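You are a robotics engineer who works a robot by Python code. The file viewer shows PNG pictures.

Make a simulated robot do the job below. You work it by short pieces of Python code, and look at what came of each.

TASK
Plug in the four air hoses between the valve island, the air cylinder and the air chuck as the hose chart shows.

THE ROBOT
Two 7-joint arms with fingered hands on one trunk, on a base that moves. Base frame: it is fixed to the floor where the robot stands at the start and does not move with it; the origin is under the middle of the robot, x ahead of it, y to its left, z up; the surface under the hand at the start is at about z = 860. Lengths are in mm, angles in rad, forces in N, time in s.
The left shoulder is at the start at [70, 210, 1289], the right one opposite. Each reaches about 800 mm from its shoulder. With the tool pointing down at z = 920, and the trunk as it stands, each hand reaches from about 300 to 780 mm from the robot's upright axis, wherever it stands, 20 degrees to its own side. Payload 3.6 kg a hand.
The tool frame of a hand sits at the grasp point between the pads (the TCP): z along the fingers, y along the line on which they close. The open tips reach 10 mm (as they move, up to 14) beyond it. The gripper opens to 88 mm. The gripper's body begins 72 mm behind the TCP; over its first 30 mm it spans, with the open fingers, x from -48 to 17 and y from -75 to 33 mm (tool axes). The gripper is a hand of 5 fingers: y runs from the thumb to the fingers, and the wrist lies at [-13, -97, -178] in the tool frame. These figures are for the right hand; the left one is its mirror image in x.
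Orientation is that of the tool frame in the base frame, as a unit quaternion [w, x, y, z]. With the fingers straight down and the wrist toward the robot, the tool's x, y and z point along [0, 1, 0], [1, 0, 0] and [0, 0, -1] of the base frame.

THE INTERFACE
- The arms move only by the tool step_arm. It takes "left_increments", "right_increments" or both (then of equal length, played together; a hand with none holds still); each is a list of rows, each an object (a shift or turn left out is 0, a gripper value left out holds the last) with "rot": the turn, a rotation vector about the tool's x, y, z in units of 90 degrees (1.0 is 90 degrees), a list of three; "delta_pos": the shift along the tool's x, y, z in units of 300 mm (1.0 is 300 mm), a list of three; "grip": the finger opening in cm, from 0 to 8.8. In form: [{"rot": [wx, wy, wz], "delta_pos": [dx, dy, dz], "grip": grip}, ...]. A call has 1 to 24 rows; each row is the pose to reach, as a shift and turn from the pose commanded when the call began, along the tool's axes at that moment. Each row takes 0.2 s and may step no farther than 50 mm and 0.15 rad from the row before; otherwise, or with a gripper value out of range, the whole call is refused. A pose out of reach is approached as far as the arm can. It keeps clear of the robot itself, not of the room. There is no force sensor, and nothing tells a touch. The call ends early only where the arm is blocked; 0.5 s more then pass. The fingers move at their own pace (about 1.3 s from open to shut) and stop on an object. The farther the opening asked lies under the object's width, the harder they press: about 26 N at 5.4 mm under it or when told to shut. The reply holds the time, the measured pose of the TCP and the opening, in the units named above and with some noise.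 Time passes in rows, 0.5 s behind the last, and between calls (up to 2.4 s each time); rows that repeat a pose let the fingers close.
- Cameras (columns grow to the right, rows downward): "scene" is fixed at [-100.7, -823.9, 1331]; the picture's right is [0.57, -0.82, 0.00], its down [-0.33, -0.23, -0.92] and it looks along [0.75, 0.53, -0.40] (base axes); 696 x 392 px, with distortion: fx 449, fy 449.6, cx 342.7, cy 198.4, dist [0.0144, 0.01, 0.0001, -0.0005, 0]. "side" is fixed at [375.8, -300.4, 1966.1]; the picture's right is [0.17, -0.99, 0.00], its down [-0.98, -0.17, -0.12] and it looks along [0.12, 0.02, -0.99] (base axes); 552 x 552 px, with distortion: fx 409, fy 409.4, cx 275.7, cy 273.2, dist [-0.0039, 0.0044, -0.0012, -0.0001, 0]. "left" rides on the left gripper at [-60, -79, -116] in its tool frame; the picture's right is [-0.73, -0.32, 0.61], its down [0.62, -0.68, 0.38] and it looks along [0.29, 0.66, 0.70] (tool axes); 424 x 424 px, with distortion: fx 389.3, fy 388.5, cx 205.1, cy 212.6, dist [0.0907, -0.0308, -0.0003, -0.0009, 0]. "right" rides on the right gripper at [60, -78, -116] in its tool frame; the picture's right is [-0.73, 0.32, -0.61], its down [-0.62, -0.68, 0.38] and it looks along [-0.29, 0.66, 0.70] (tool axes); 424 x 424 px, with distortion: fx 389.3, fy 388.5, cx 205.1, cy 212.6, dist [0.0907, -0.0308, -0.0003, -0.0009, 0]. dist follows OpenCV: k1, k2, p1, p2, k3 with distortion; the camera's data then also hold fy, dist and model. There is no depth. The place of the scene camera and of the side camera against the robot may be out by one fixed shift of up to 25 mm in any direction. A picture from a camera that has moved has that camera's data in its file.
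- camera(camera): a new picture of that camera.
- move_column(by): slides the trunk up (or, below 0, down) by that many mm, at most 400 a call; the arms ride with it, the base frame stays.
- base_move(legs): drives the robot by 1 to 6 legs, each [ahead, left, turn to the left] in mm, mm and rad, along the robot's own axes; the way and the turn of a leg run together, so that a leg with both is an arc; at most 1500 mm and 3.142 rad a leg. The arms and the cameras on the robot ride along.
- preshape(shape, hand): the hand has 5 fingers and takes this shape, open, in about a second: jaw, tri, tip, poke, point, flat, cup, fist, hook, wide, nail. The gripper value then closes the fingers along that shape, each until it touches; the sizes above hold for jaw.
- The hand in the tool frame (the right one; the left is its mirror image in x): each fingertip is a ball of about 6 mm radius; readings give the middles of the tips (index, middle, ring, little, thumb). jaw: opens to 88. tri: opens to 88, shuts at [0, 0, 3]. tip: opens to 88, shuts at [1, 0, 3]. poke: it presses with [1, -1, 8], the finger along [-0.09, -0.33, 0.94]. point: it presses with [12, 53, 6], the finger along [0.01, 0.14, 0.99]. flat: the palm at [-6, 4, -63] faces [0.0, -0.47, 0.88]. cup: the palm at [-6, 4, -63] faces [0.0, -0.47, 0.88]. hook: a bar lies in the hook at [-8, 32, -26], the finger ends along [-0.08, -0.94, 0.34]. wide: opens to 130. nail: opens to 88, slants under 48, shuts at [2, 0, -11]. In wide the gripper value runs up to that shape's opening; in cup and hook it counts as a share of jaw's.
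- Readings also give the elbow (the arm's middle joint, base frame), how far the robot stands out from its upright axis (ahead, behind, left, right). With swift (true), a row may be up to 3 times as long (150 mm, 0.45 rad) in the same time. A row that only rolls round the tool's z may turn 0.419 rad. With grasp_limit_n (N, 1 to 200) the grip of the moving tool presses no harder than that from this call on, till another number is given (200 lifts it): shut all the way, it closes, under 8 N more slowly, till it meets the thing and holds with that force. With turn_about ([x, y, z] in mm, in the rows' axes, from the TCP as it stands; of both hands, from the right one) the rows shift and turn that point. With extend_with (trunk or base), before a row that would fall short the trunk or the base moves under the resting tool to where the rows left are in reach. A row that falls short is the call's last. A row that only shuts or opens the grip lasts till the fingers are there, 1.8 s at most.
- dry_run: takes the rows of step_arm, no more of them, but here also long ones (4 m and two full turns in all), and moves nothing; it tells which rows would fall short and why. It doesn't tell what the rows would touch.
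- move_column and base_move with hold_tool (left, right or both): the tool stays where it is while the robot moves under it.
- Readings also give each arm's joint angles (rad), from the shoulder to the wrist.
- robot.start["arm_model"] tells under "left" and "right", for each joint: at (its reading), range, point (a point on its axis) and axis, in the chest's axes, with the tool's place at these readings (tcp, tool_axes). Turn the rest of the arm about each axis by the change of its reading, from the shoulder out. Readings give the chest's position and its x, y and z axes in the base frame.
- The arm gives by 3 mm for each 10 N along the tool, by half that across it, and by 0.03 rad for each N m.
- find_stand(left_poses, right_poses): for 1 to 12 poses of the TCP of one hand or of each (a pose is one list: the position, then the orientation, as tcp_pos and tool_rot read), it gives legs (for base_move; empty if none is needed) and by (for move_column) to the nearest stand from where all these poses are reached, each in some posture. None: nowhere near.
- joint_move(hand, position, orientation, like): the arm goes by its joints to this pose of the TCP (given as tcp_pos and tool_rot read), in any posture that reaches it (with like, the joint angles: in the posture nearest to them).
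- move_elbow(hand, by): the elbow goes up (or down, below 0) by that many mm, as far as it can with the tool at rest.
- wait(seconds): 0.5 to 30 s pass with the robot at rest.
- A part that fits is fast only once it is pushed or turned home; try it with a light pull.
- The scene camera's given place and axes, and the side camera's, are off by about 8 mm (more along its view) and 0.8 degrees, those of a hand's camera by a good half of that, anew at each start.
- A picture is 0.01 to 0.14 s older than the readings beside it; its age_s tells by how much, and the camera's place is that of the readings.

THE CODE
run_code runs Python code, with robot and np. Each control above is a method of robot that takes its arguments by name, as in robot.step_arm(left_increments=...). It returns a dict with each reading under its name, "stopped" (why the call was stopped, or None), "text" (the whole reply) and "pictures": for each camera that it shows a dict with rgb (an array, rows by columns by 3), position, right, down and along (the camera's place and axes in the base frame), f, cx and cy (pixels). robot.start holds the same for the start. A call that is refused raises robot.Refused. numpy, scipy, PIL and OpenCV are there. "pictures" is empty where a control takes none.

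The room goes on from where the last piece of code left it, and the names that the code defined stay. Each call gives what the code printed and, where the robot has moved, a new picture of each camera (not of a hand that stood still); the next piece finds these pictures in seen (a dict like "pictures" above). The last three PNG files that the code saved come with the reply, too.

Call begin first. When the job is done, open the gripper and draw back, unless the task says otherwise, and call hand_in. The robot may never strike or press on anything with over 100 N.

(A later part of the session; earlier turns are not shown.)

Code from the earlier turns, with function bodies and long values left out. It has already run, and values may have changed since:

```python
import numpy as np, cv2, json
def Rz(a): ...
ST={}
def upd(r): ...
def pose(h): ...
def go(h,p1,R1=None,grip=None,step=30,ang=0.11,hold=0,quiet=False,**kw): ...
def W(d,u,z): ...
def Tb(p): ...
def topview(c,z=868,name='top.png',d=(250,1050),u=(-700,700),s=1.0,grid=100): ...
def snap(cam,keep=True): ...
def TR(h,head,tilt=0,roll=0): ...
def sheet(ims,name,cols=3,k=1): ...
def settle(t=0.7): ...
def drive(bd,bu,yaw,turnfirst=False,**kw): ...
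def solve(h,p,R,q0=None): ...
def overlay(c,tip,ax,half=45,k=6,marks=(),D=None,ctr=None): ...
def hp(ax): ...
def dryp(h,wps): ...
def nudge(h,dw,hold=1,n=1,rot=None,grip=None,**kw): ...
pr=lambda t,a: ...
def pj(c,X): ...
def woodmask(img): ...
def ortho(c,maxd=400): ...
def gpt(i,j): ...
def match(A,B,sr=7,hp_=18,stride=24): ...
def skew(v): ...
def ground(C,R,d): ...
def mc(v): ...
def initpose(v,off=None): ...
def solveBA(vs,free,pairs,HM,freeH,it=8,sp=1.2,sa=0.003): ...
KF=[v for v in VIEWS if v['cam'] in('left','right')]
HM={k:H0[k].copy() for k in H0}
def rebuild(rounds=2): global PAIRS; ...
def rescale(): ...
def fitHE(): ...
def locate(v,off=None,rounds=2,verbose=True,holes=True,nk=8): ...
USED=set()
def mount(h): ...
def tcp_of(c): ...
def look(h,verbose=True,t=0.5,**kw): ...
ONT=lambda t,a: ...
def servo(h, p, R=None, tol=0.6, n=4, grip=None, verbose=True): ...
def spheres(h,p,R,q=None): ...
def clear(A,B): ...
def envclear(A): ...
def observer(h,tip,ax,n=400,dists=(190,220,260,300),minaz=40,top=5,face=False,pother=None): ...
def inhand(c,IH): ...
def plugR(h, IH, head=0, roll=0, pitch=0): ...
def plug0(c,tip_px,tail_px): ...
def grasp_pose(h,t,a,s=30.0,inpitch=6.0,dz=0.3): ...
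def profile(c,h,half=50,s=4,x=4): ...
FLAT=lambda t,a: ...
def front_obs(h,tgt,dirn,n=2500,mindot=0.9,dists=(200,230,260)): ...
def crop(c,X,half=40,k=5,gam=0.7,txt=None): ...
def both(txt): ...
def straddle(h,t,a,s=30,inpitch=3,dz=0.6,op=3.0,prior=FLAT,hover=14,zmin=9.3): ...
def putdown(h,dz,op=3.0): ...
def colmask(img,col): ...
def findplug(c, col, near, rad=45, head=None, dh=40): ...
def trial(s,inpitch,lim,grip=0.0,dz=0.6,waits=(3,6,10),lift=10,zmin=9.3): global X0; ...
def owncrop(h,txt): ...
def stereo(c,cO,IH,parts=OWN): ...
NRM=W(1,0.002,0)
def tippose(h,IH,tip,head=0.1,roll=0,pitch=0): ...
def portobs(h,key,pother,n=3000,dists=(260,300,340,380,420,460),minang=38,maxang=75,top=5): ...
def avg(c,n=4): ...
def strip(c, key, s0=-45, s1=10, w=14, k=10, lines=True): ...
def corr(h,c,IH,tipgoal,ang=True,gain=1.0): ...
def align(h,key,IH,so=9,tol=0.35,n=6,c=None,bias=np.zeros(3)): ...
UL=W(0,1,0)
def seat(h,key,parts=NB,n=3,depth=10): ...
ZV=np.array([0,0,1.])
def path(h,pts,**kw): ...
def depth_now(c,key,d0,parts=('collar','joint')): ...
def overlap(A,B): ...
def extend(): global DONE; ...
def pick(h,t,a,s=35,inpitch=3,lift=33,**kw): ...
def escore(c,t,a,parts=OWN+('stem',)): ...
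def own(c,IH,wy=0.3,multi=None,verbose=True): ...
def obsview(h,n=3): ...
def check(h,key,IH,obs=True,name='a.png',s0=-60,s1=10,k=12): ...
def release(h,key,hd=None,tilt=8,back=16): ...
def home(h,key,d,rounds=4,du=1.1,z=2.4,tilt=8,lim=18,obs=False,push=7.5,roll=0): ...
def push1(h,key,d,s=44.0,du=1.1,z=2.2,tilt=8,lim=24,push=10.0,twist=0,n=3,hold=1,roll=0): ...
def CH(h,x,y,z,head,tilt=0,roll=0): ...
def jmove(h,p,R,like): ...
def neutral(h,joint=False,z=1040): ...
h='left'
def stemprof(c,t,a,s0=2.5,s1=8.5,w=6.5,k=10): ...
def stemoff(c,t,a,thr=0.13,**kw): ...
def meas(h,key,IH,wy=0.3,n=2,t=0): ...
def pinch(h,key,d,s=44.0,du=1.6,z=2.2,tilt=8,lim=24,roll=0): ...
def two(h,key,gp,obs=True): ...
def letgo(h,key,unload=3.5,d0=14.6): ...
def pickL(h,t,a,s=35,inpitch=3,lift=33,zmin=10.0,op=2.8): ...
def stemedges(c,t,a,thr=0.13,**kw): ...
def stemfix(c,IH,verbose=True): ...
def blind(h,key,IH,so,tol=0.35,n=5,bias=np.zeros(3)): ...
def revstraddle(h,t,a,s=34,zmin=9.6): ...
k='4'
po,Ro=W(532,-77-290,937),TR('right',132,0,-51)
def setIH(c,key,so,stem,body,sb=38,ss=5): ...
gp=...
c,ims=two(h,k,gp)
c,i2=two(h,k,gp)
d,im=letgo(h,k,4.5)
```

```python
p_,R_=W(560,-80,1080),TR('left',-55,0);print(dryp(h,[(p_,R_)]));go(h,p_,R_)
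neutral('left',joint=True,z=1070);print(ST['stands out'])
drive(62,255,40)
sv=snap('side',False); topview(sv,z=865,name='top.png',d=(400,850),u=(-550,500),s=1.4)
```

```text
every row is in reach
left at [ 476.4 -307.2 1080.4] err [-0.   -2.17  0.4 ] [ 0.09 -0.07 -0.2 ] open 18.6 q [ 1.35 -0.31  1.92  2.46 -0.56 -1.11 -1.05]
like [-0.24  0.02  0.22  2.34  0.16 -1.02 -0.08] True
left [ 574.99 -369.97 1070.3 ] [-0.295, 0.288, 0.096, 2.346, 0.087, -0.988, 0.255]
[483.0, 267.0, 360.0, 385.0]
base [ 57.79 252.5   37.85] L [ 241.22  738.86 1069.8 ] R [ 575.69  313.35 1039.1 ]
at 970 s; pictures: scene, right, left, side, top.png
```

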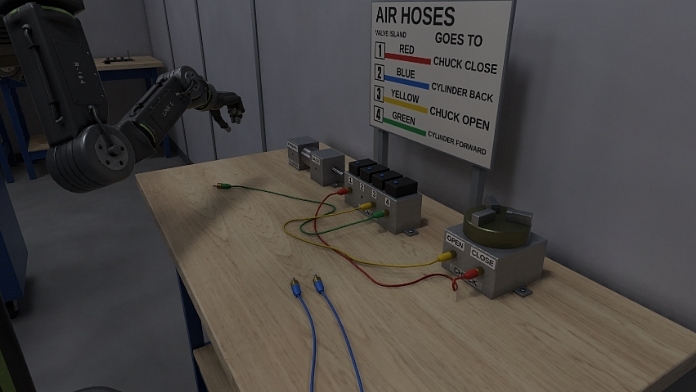

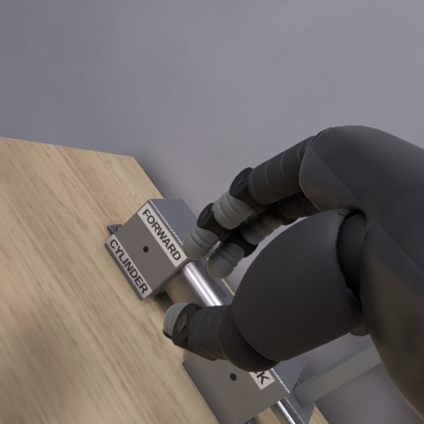

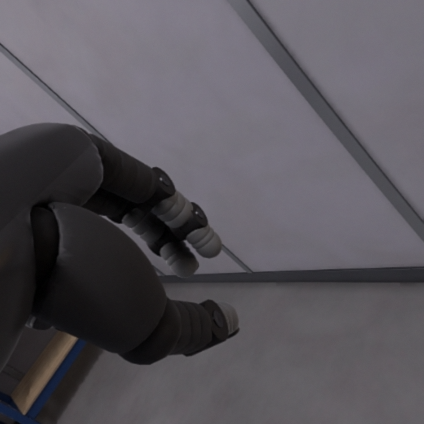

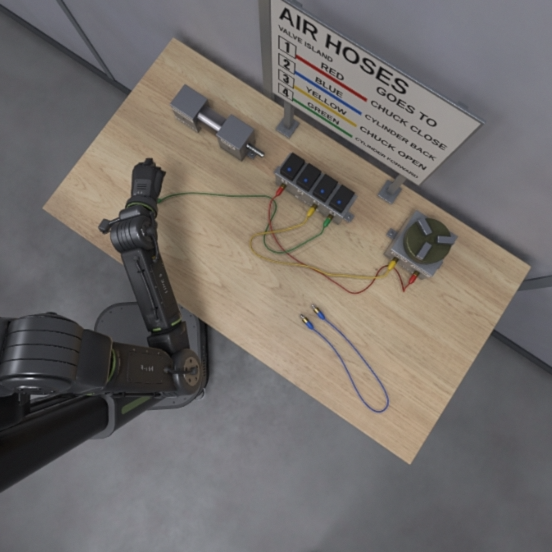

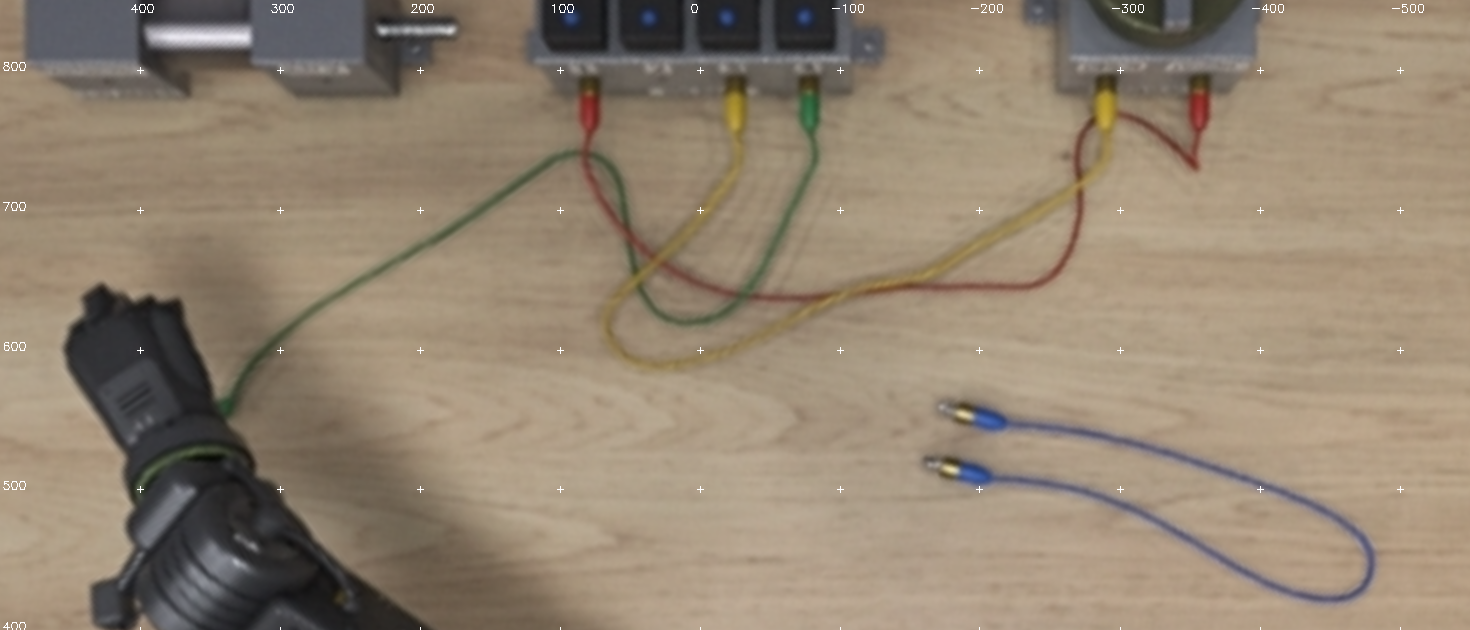

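```python
h='right'
wp=[(W(560,0,1000),TR(h,90,2)),(W(548,-225,930),TR(h,77,2))]
print(dryp(h,wp+[(W(550,-205,870),TR(h,77,2))]))
go(h,*wp[0],grip=2.8,quiet=True,grasp_limit_n=200);go(h,*wp[1]);print(Tb(ST['right_elbow']),ST['right_shape'])
v,c=look(h);KF.append(v)
Bf=findplug(c,'blue',W(552,-198,867),15,76,16);Bn=findplug(c,'blue',W(512,-188,867),15,78,16)
sheet([overlay(c,*Bf,66,3),overlay(c,*Bn,66,3)],'a.png',2)
```

```text
every row is in reach
right at [ 401.9 -430.2  923.4] err [-3.45  1.79 -6.6 ] [0.25 0.33 0.23] open 27.0 q [-0.91  0.48  0.96  1.46  1.1  -0.65 -0.1 ]
[ 188.74 -119.71 1199.5 ] tri
loc n 290 e 0.57 holes [] 0.00 dC [-0.01  0.05  0.56] dR [ 0.06 -0.04  0.01]
found 27.0 [ 557.85 -167.18  867.24] (np.float64(73.7), np.float64(-0.4)) e 0.06
found 22.1 [ 519.19 -156.29  867.95] (np.float64(74.5), np.float64(1.0)) e 0.05
at 976 s; pictures: scene, right, side, a.png
```

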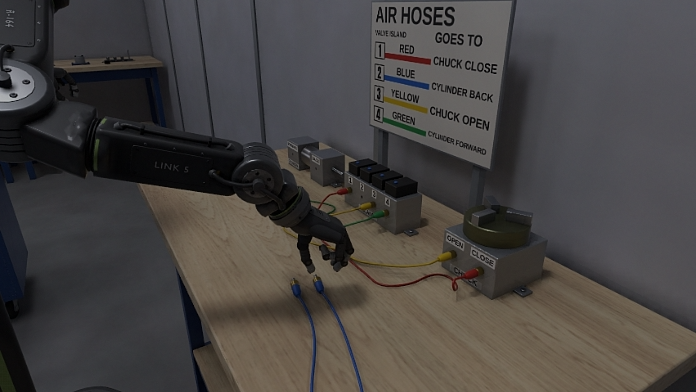

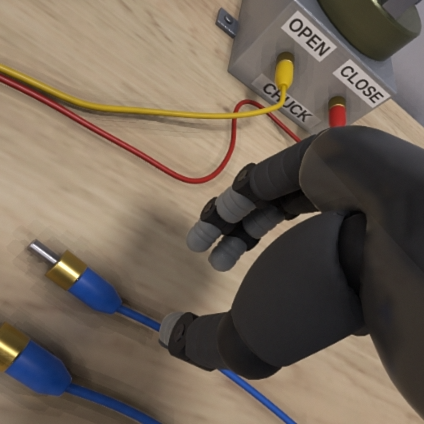

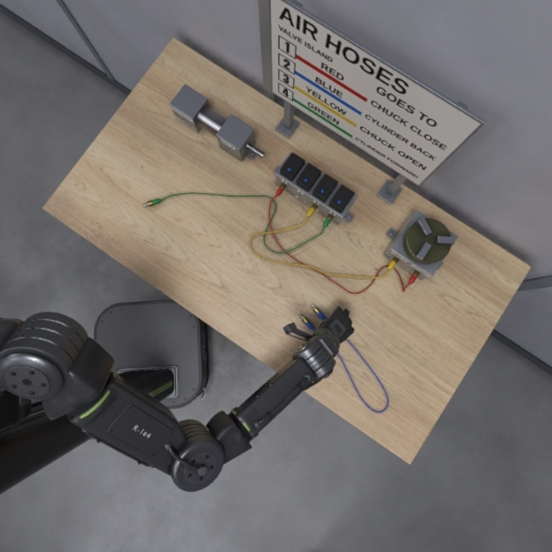

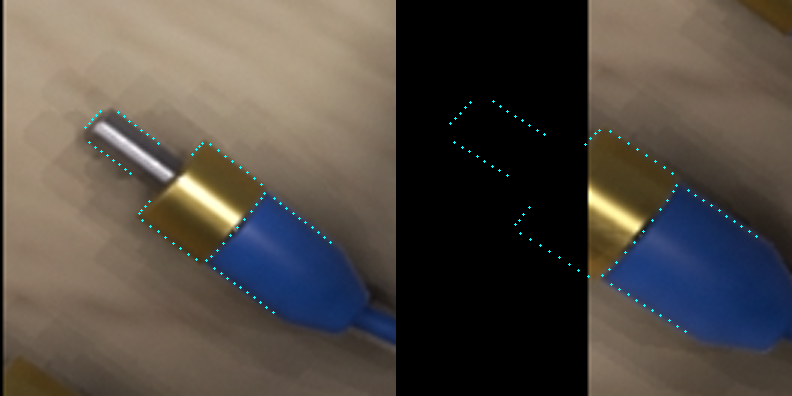

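```python
extend()
g,R=grasp_pose(h,Bf[0],Bf[1],35,3,1.0);pi=HM['2']-NRM*90
print(dryp(h,[(g,R),(W(570,-90,910),TR(h,65,3)),(W(620,0,915),TR(h,25,3)),(pi,TR(h,-10,3)),(pi+NRM*65,TR(h,-10,3))]))
out=pickL(h,Bf[0],Bf[1],inpitch=3,zmin=9.2)
if out:IH,ims=out;sheet(ims,'a.png',3)
```

```text
10481 0.47 0.055 scale 1.0014 time 4 {'1': [778.12, 72.46, 901.95], '2': [778.19, 22.47, 901.99], '3': [778.25, -27.53, 902.02], '4': [778.46, -77.54, 901.95], 'B': [777.45, 252.3, 901.99], 'C': [778.97, -344.81, 902.02], 'F': [777.32, 402.14, 901.81], 'O': [778.81, -280.77, 902.0]}
every row is in reach
right at [ 417.3 -409.7  899. ] err [1.93 0.32 3.79] [-0.14 -0.36 -0.03] open 27.0 q [-0.82  0.43  0.91  1.47  0.92 -0.63  0.04]
hover: plug [ 557.38 -167.06  867.95] (np.float64(74.7), np.float64(1.3)) e 0.06 moved 0.4
down: tcp [ 548.58 -200.02  869.67] err [-0.46 -0.92 -0.47] plug in hand [34.01 -0.16  4.11] [1.   0.   0.05] e 0.06
closed 10.3 [[7.3, 10.5, 2.5], [-7.3, 11.0, 2.7], [-0.2, -12.9, 3.5]]
own [33.83 -4.26  3.73] [0.994, -0.109, 0.011] grip pt [ 0.  -0.6  3.4] score 0.71
  stem off -0.10 [-3.09, 2.88]
opening 9.6
at 987 s; pictures: scene, right, side, a.png
```

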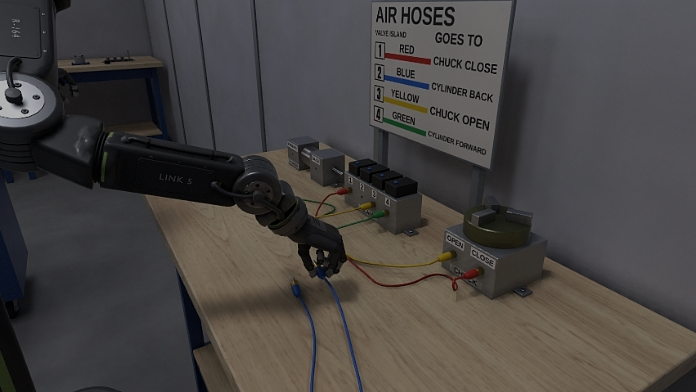

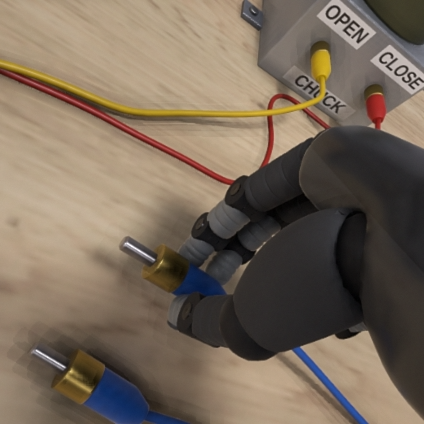

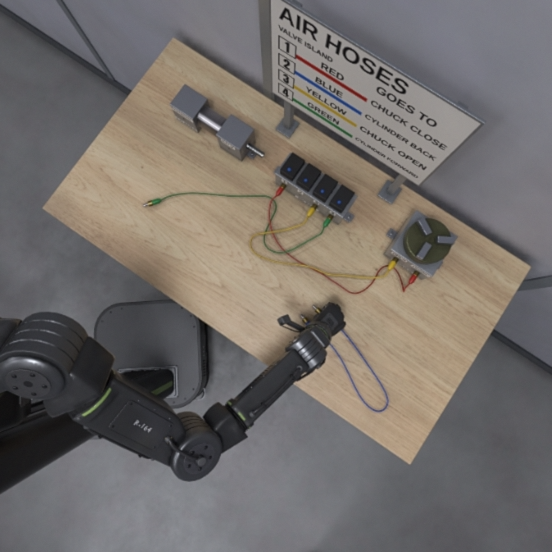

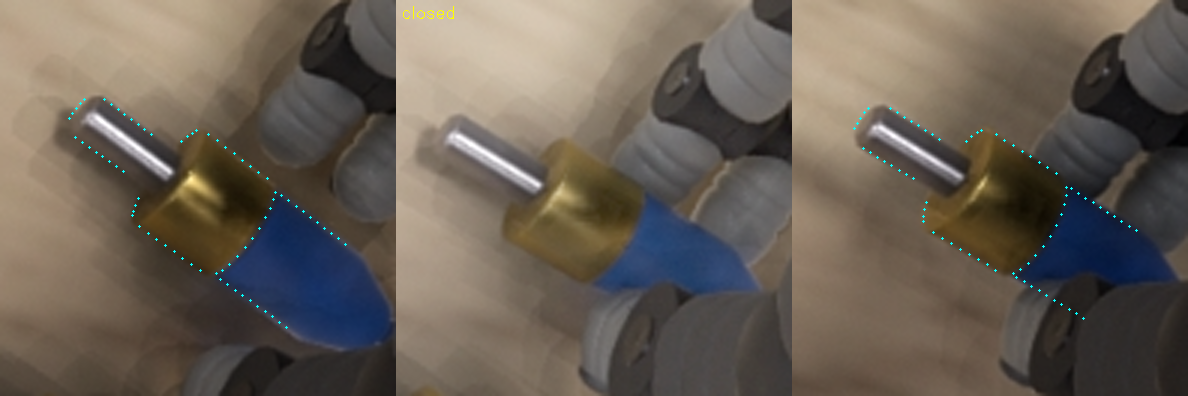

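```python
k='2'
wp=[(W(570,-90,912),plugR(h,IH,68)),(W(610,0,920),plugR(h,IH,35)),tippose(h,IH,HM[k]-NRM*50+ZV*12)]
print(dryp(h,wp+[(wp[-1][0]+NRM*60-ZV*12,wp[-1][1])]));ims=[]
for i,(p_,R_) in enumerate(wp):
    go(h,p_,R_,step=12,ang=0.08,quiet=True);print(ST['right_joint angles'],Tb(ST['right_elbow']))
    if i==1 and ST['right_joint angles'][5]<-1.3:
        pass
if ST['right_joint angles'][5]<-1.15:
    upd(robot.move_elbow(hand=h,by=70));print(ST['right_joint angles'],Tb(ST['right_elbow']))
c,IH,t,a=meas(h,k,IH,t=0.5);sheet([overlay(c,t,a,66,4)],'a.png',1)
po,Ro=W(532,22+290,940),TR('left',-132,0,51)
print(dryp('left',[(W(450,450,1000),Ro),(po,Ro)]))
A=spheres('left',po,Ro,solve('left',po,Ro)[1]);B=spheres('right',*pose('right'),np.array(ST['right_joint angles']));print(clear(A,B),envclear(A))
```

```text
every row is in reach
right at [ 478.8 -317.4  910.4] err [-2.56  0.87 -1.6 ] [0.21 0.21 0.35] open 9.0 q [-0.57  0.23  0.84  1.83  0.25 -1.    0.54]
[-0.569, 0.227, 0.84, 1.831, 0.251, -0.997, 0.541] [ 185.02  -31.73 1115.7 ]
right at [ 557.8 -251.2  922.4] err [2.72 1.76 2.4 ] [-0.16 -0.07 -0.23] open 10.1 q [-0.05  0.03  0.76  1.81 -0.47 -1.41  0.97]
[-0.052, 0.028, 0.763, 1.806, -0.471, -1.408, 0.97] [ 267.81  107.32 1067.5 ]
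[0.581, 0.063, 1.072, 1.197, -1.105, -1.412, 1.4] [ 411.46  200.59 1125.2 ]
[0.953, -0.016, 1.655, 1.197, -1.655, -1.021, 1.321] [ 452.36  261.32 1193.8 ]
own [34.22 -6.45  3.48] [0.989, -0.142, 0.042] grip pt [ 0.  -1.5  2. ] score 0.70
  stem off -0.47 [-3.49, 1.73]
  tip-hole [-47.65   1.    10.19] head/pitch [ 1.2 -1.4] n 502
every row is in reach
121.01466041652418 54.438726543491384
at 999 s; pictures: scene, right, side, a.png
```

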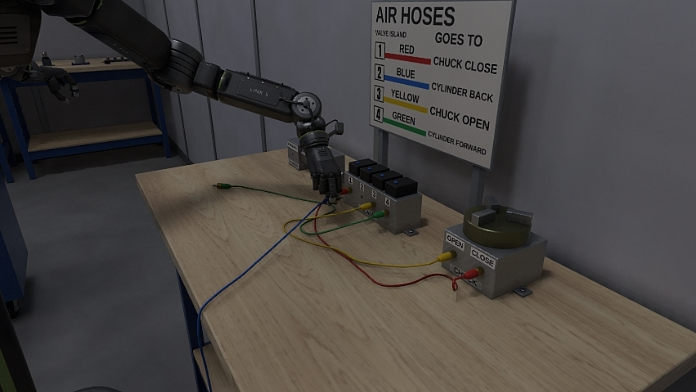

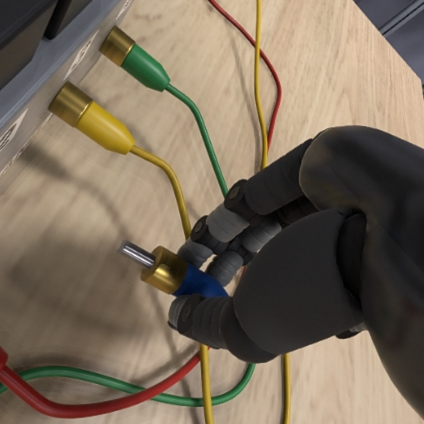

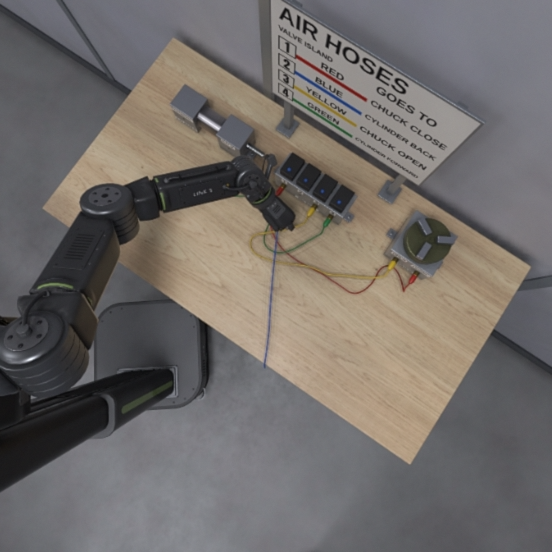

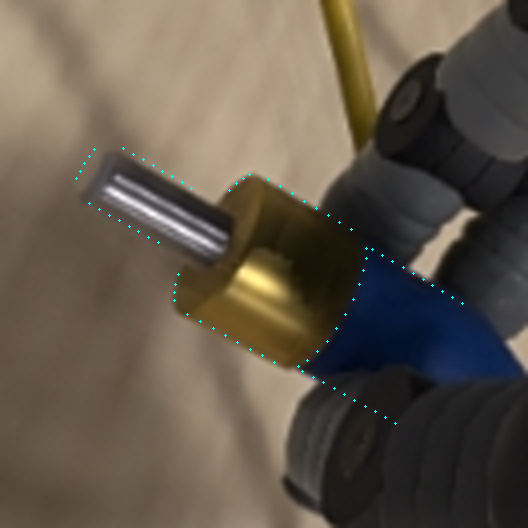

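```python
p0,R0=pose(h)
tv=[topview(snap('side',False),z=865,name=None,d=(300,820),u=(-350,350))]
p1,R1=W(680,130,930),plugR(h,IH,25)
print(dryp(h,[(p1,R1),(p0,R0)]))
go(h,p0+ZV*15,R0,step=8,quiet=True)
go(h,p1,R1,step=8,ang=0.05,quiet=True);ims=[owncrop(h,'out')]
tv.append(topview(snap('side',False),z=865,name=None,d=(300,820),u=(-350,350)))
go(h,p0+ZV*15,R0,step=8,ang=0.05,quiet=True);settle(1.5);ims.append(owncrop(h,'back'))
tv.append(topview(snap('side',False),z=865,name=None,d=(300,820),u=(-350,350)))
sheet(tv,'top.png',3);sheet(ims,'a.png',2)
```

```text
every row is in reach
out 11.1 [[7.4, 9.0, 3.3], [-7.7, 11.4, 2.8], [-1.3, -13.0, 1.8]]
back 9.8 [[7.4, 9.0, 3.3], [-7.7, 11.4, 2.8], [-1.0, -13.3, 2.8]]
at 1012 s; pictures: scene, right, side, a.png
```

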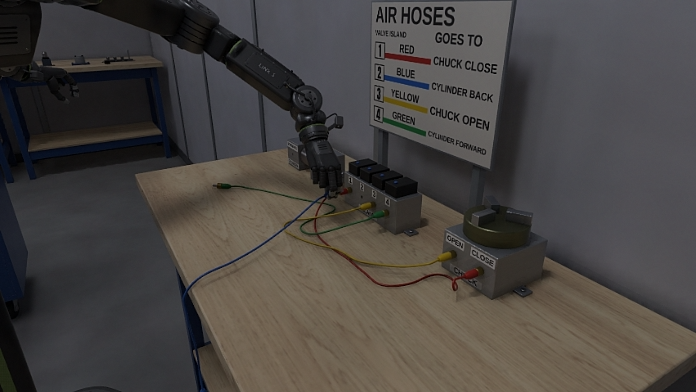

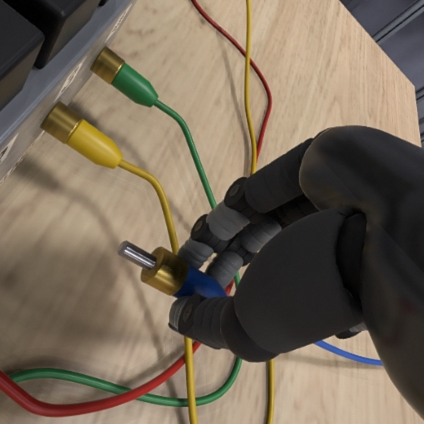

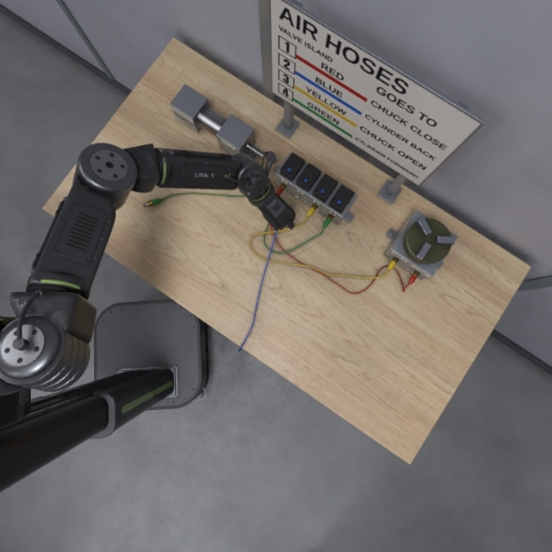

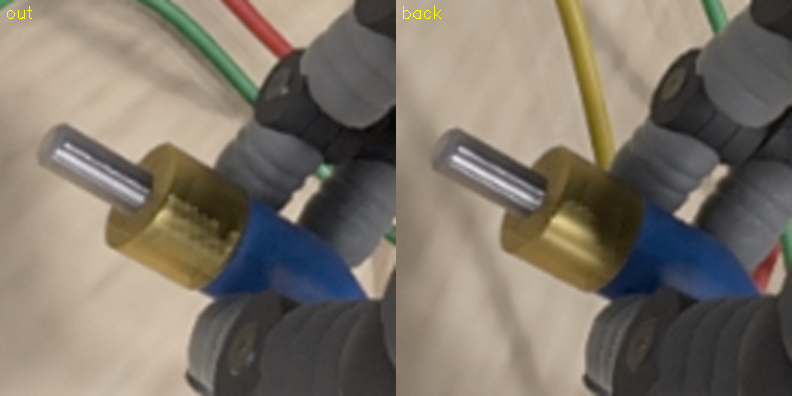

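```python
sheet([cv2.resize(x,None,fx=0.75,fy=0.75) for x in tv],'t2.png',3)
go('left',W(450,450,1000),Ro,quiet=True);go('left',po,Ro,quiet=True)
print(ST['right_joint angles'])
c,IH,t,a=meas(h,k,IH,t=0.5)
corr(h,c,IH,HM[k]-NRM*24+ZV*6)
c,IH=align(h,k,IH,so=19,tol=0.8,n=2)
c,ims=check(h,k,IH,obs=True,name='a.png',s0=-65,s1=5)
```

```text
[1.299, 0.07, 2.135, 1.26, -2.239, -0.696, 1.443]
own [34.97 -5.83  2.47] [0.992, -0.124, 0.027] grip pt [ 0.  -1.4  1.5] score 0.83
  stem off -0.12 [-3.15, 2.9]
  tip-hole [-46.     1.22  24.9 ] head/pitch [ 1.1 -0.8] n 468
own [34.72 -6.11  2.56] [0.991, -0.135, 0.026] grip pt [ 0.  -1.4  1.6] score 0.71
  stem off -0.60 [-3.6, 2.41]
  tip-hole [-24.45  -0.49   6.69] head/pitch [-0.3  0.7] n 415
own [34.48 -5.96  2.85] [0.989, -0.144, 0.016] grip pt [ 0.  -0.9  2.3] score 0.59
  stem: no clean edges [np.float64(-4.573553977507781), np.float64(2.205105796646199)]
  tip-hole [-19.63   0.11  -0.46] head/pitch [1.5 0.4] n 335
tcp [723.63  20.84 903.41] read [722.06  22.79 904.4 ] tip if no slip [-19.56   0.21  -0.61] n 336 open 10.7 [[7.2, 8.7, 4.0], [-6.8, 10.9, 2.8], [0.0, -11.8, 1.4]]
at 1024 s; pictures: scene, right, left, side, t2.png, a.png
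```

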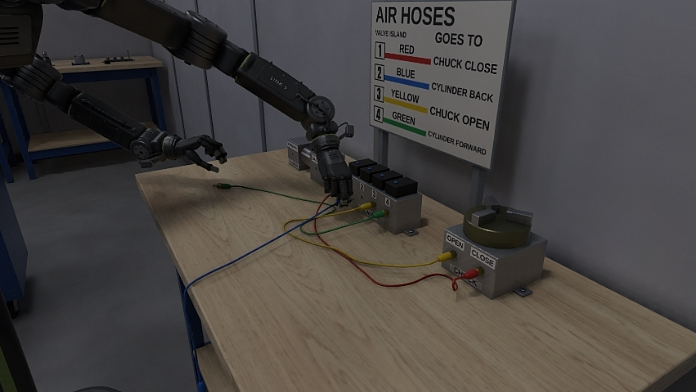

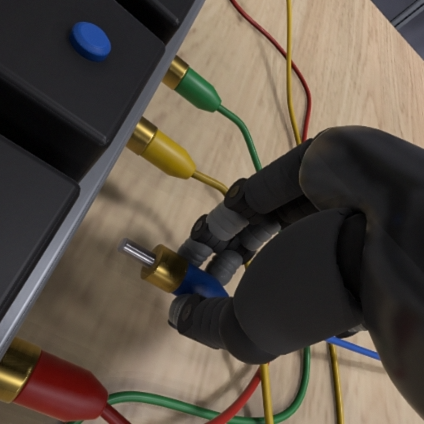

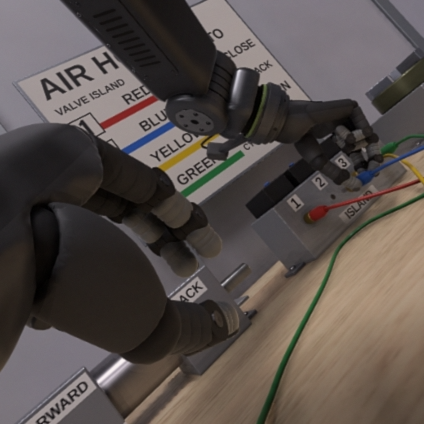

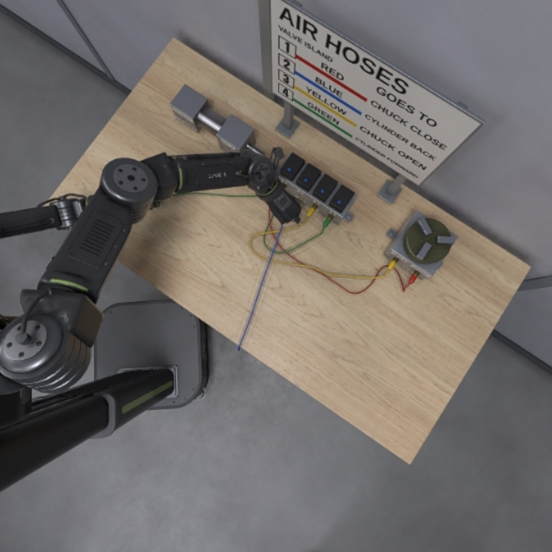

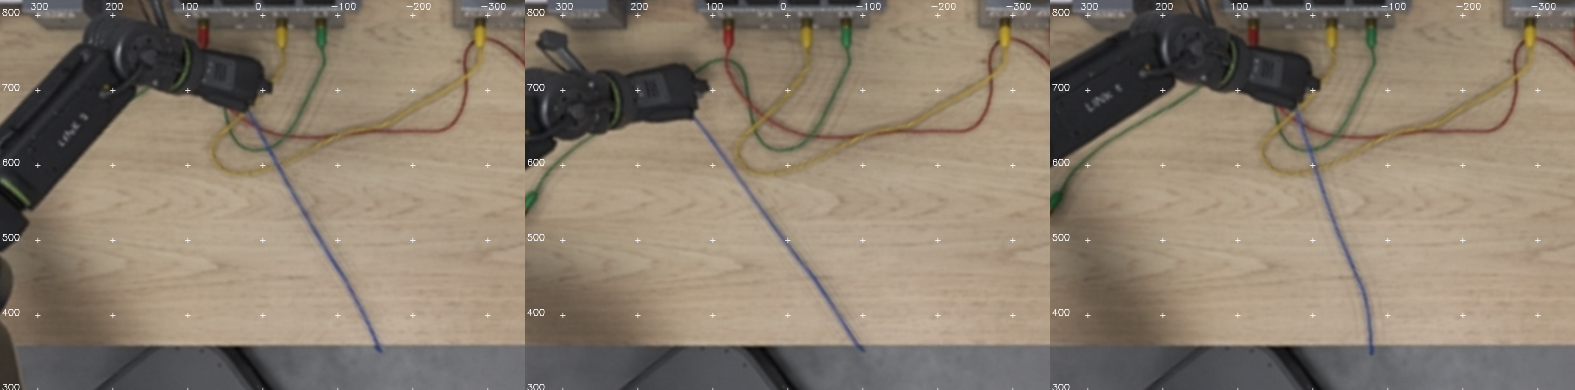

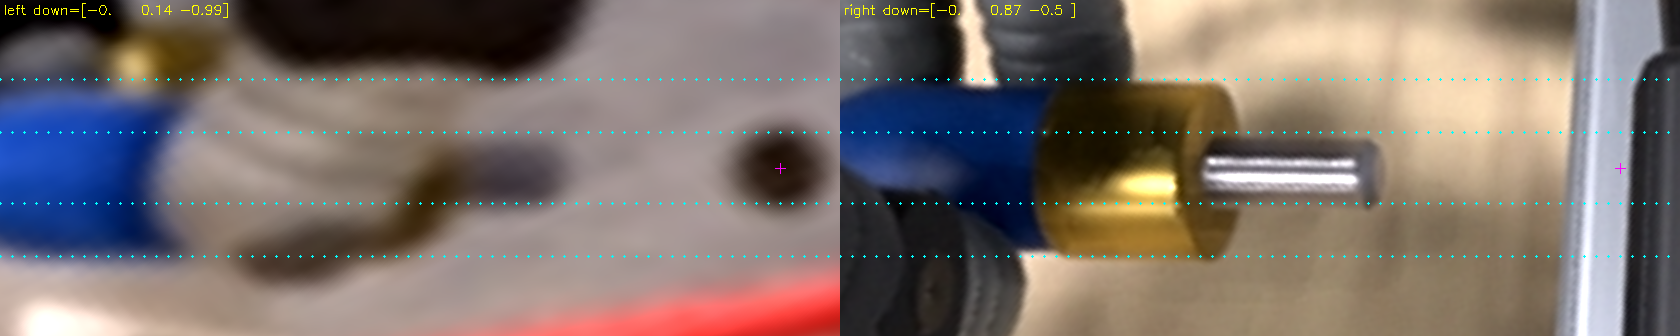

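```python
IH=setIH(c,k,19.8,(0.3,-0.46),(-0.45,-0.85));print(IH)
corr(h,c,IH,HM[k]-NRM*12.5,ang=True)
c=blind(h,k,IH,12.5,tol=0.45,n=3)
c,ims=check(h,k,IH,obs=True,name='a.png')
```

```text
{'t': array([34.22, -6.09,  2.64]), 'a': array([ 0.99, -0.14,  0.01])}
  tip-hole [-13.26  -0.03   1.11] n 274
  tip-hole [-12.78  -0.34  -0.67] n 258
  tip-hole [-12.83  -0.34  -0.55] n 262
  tip-hole [-13.18   0.39   0.29] n 271
tcp [730.29  21.79 904.72] read [728.92  22.94 905.1 ] tip if no slip [-13.13   0.48   0.51] n 271 open 10.2 [[6.5, 8.5, 4.5], [-6.8, 12.6, 3.5], [-0.6, -13.0, 2.0]]
at 1029 s; pictures: scene, right, side, a.png
```

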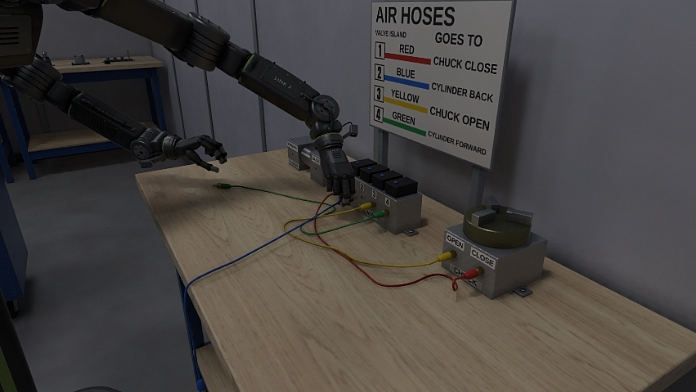

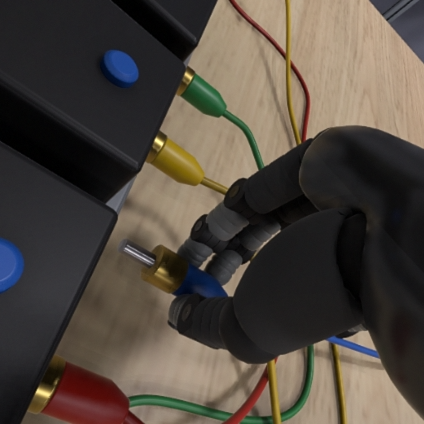

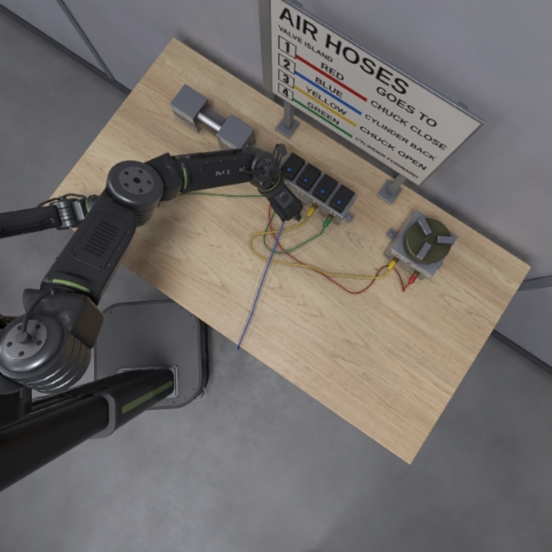

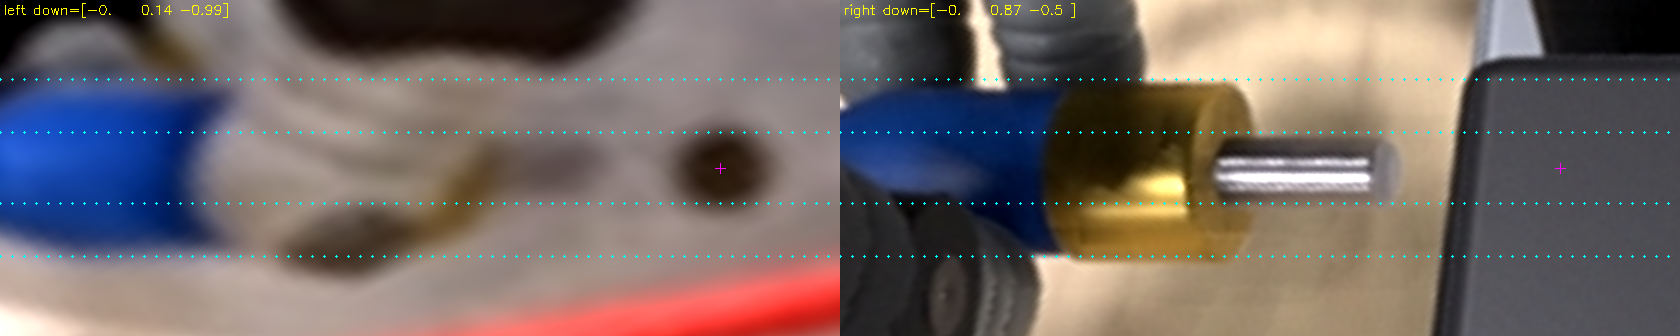

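```python
USED.add(k);o=-UL*0.55-ZV*0.35
path(h,[o+NRM*x for x in(2.5,5,8,11,13.5,15.5,17.5,17.5)])
c,ims=check(h,k,IH,obs=True,name='a.png')
```

```text
tcp [747.75  20.44 903.39] read [746.65  22.12 903.6 ] tip if no slip [ 4.33 -0.91 -0.91] n 128 open 10.2 [[6.5, 8.5, 4.5], [-6.8, 12.6, 3.5], [-0.7, -12.3, 2.0]]
at 1032 s; pictures: scene, right, side, a.png
```

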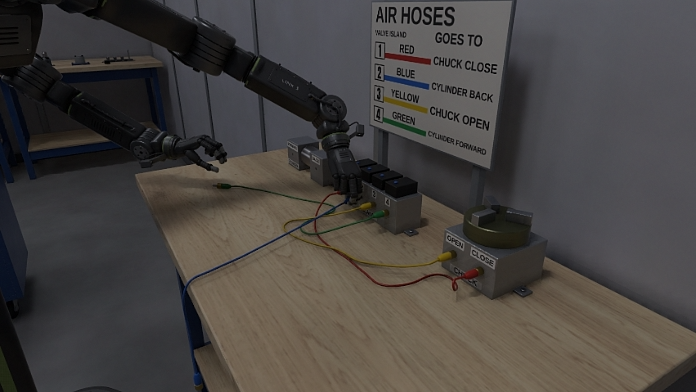

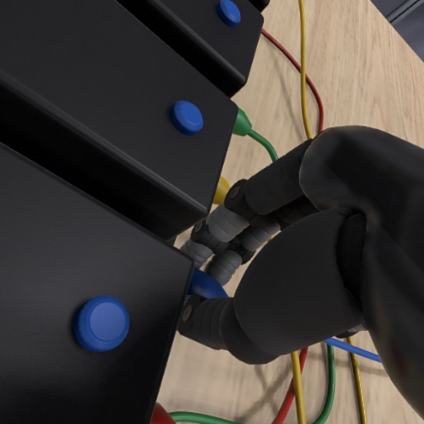

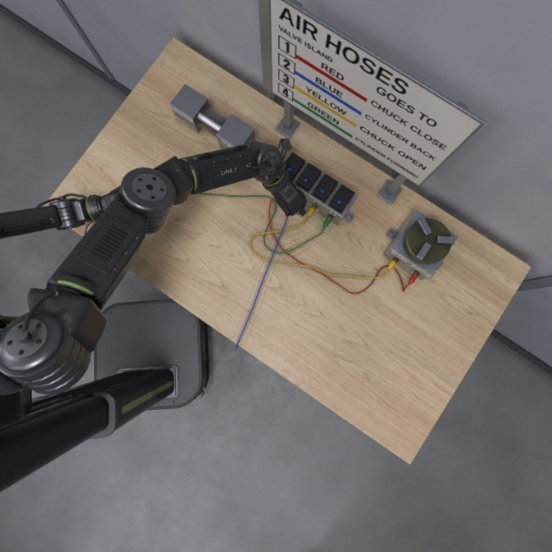

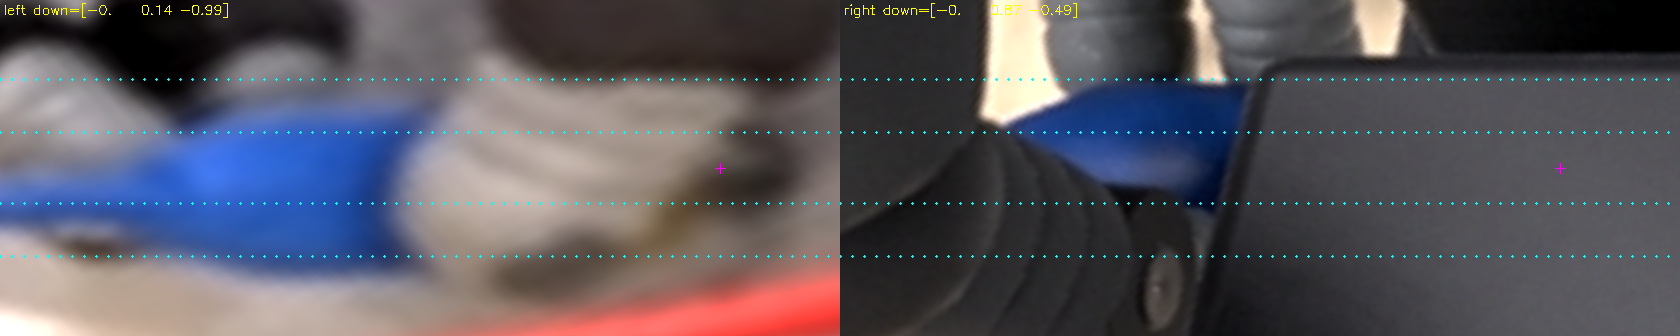

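```python
nudge(h,UL*1.1+ZV*1.4+NRM*0.5,hold=0,grasp_limit_n=8)
path(h,[NRM*1.5,NRM*3-ZV*0.3,NRM*4+UL*0.6,NRM*5+ZV*0.4,NRM*5.7-UL*0.3,NRM*6.4-ZV*0.3,NRM*7,NRM*7])
c,ims=check(h,k,IH,obs=True,name='a.png')
```

```text
tcp [755.01  22.44 905.78] read [753.6   23.75 905.3 ] tip if no slip [11.59  1.04  1.46] n 79 open 9.4 [[7.0, 9.6, 3.2], [-7.5, 11.8, 3.2], [-1.5, -12.1, 1.3]]
at 1035 s; pictures: scene, right, side, a.png
```

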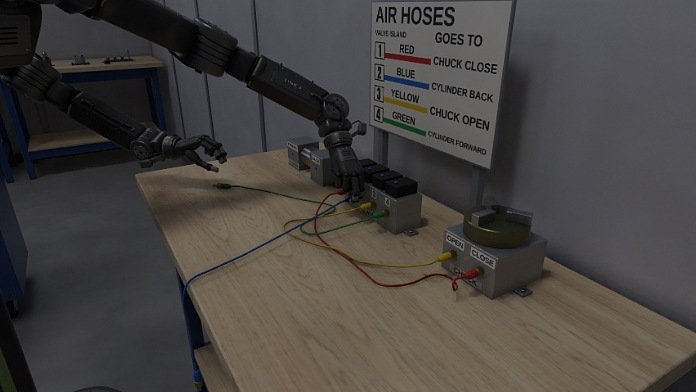

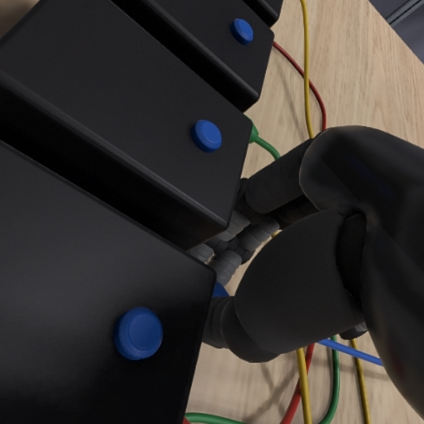

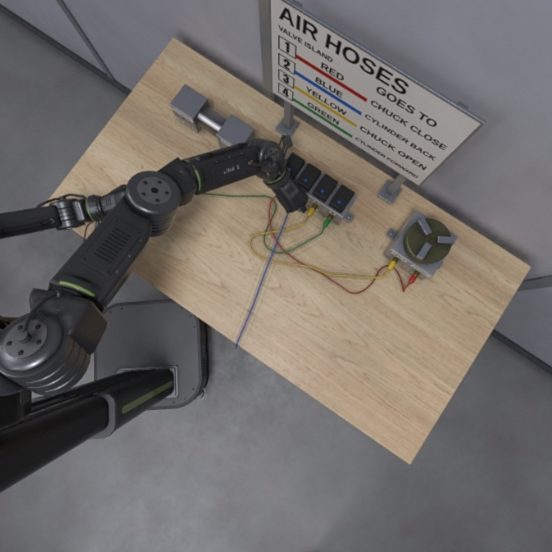

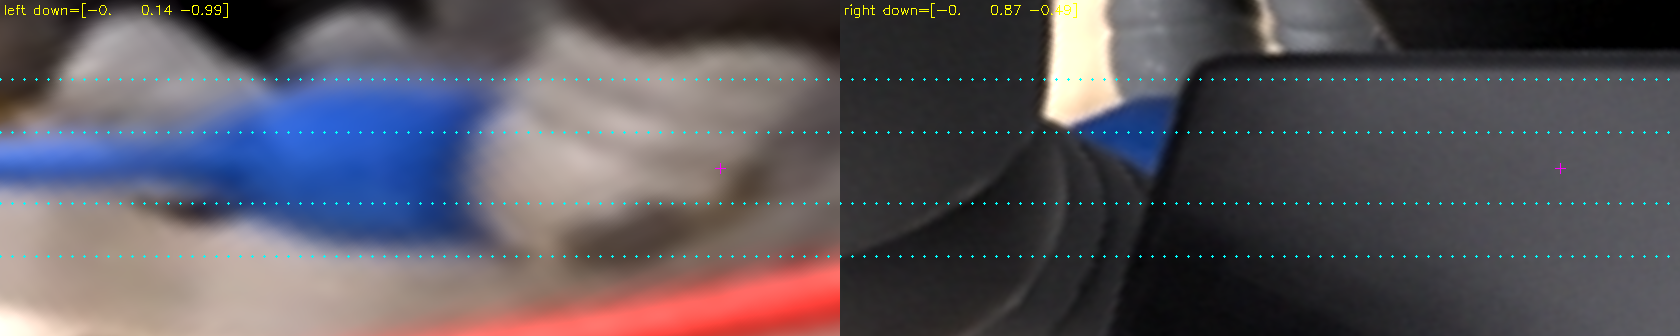

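```python
path(h,[NRM*0.5-UL*0.9-ZV*0.6,NRM*1-UL*0.9-ZV*0.6,NRM*1-UL*0.9-ZV*0.6])
ims=[strip(obsview('left'),k,-60,10,14,10)]
nudge(h,[0,0,0],grip=1.8,hold=0,grasp_limit_n=200)
ims.append(strip(obsview('left'),k,-60,10,14,10));settle(1.5);ims.append(strip(obsview('left'),k,-60,10,14,10))
sheet(ims,'a.png',2);print(ST['right_opening'])
```

```text
17.1
at 1039 s; pictures: scene, right, side, a.png
```

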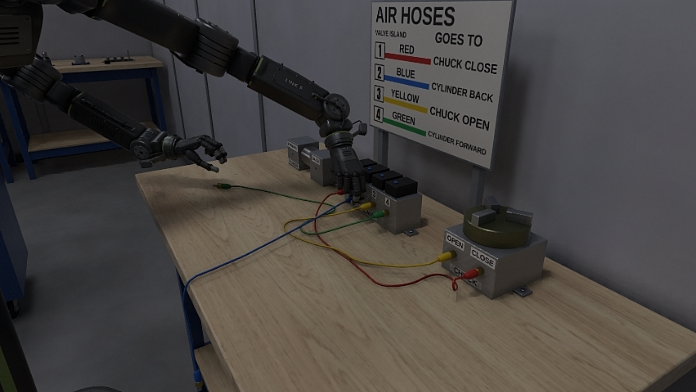

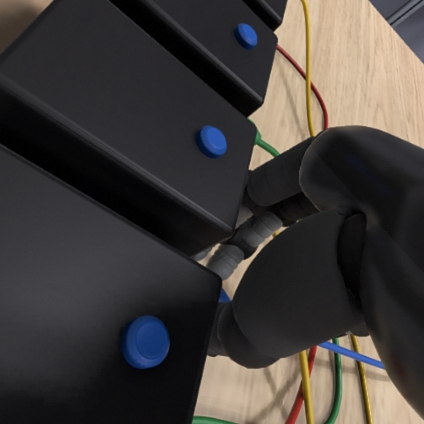

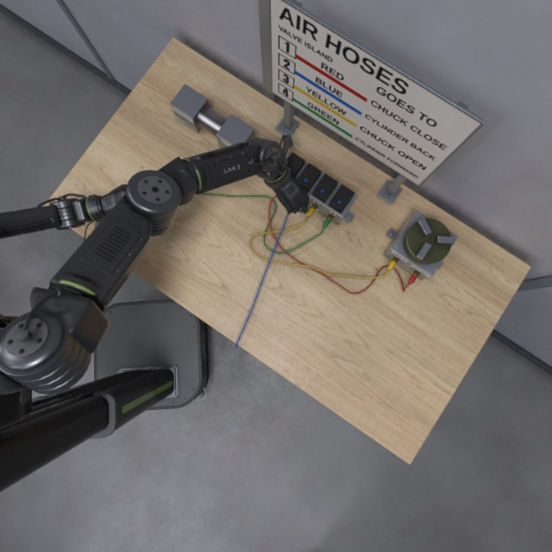

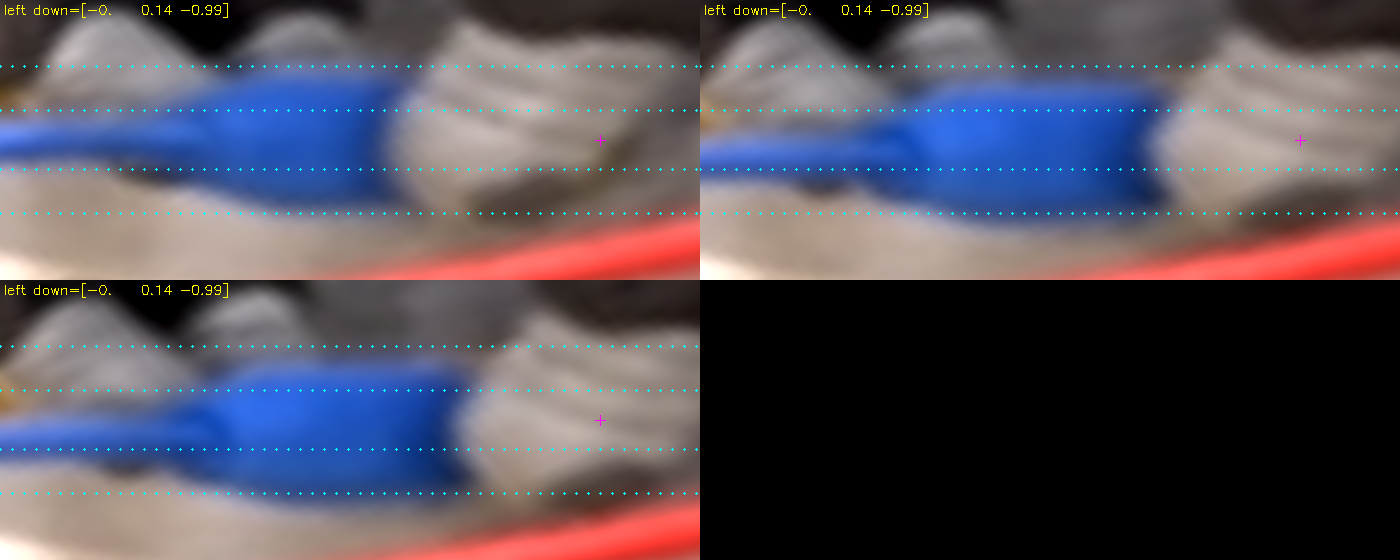

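```python
nudge(h,[0,0,0],grip=2.6,hold=0);nudge(h,-NRM*6+ZV*20,n=2,hold=0)
go(h,HM[k]-NRM*52+[0,0,26],TR(h,4,8,0),step=15,quiet=True)
v=avg(snap(h,False),2);c=locate(v,verbose=False);d=depth_now(c,k,9.0,('collar','joint','body'))
i0=[strip(c,k,-60,10,14,10),strip(obsview('left'),k,-60,10,14,10)]
if 8<d<11:
    upd(robot.preshape(shape='tip',hand=h));nudge(h,[0,0,0],grip=2.8,hold=1,grasp_limit_n=200)
    gp=pinch(h,k,d,du=1.8,z=2.2,tilt=10)
    c,ims=two(h,k,gp);i0+=ims
sheet(i0,'a.png',2)
```

```text
depth 8.82 [-2.1  0.4] e 0.06
tcp-gp [-1.31  0.07 -0.1 ] open 4.4 [[1.3, 9.4, 3.6], [0.2, -7.6, 2.0]]
at 1053 s; pictures: scene, right, side, a.png
```

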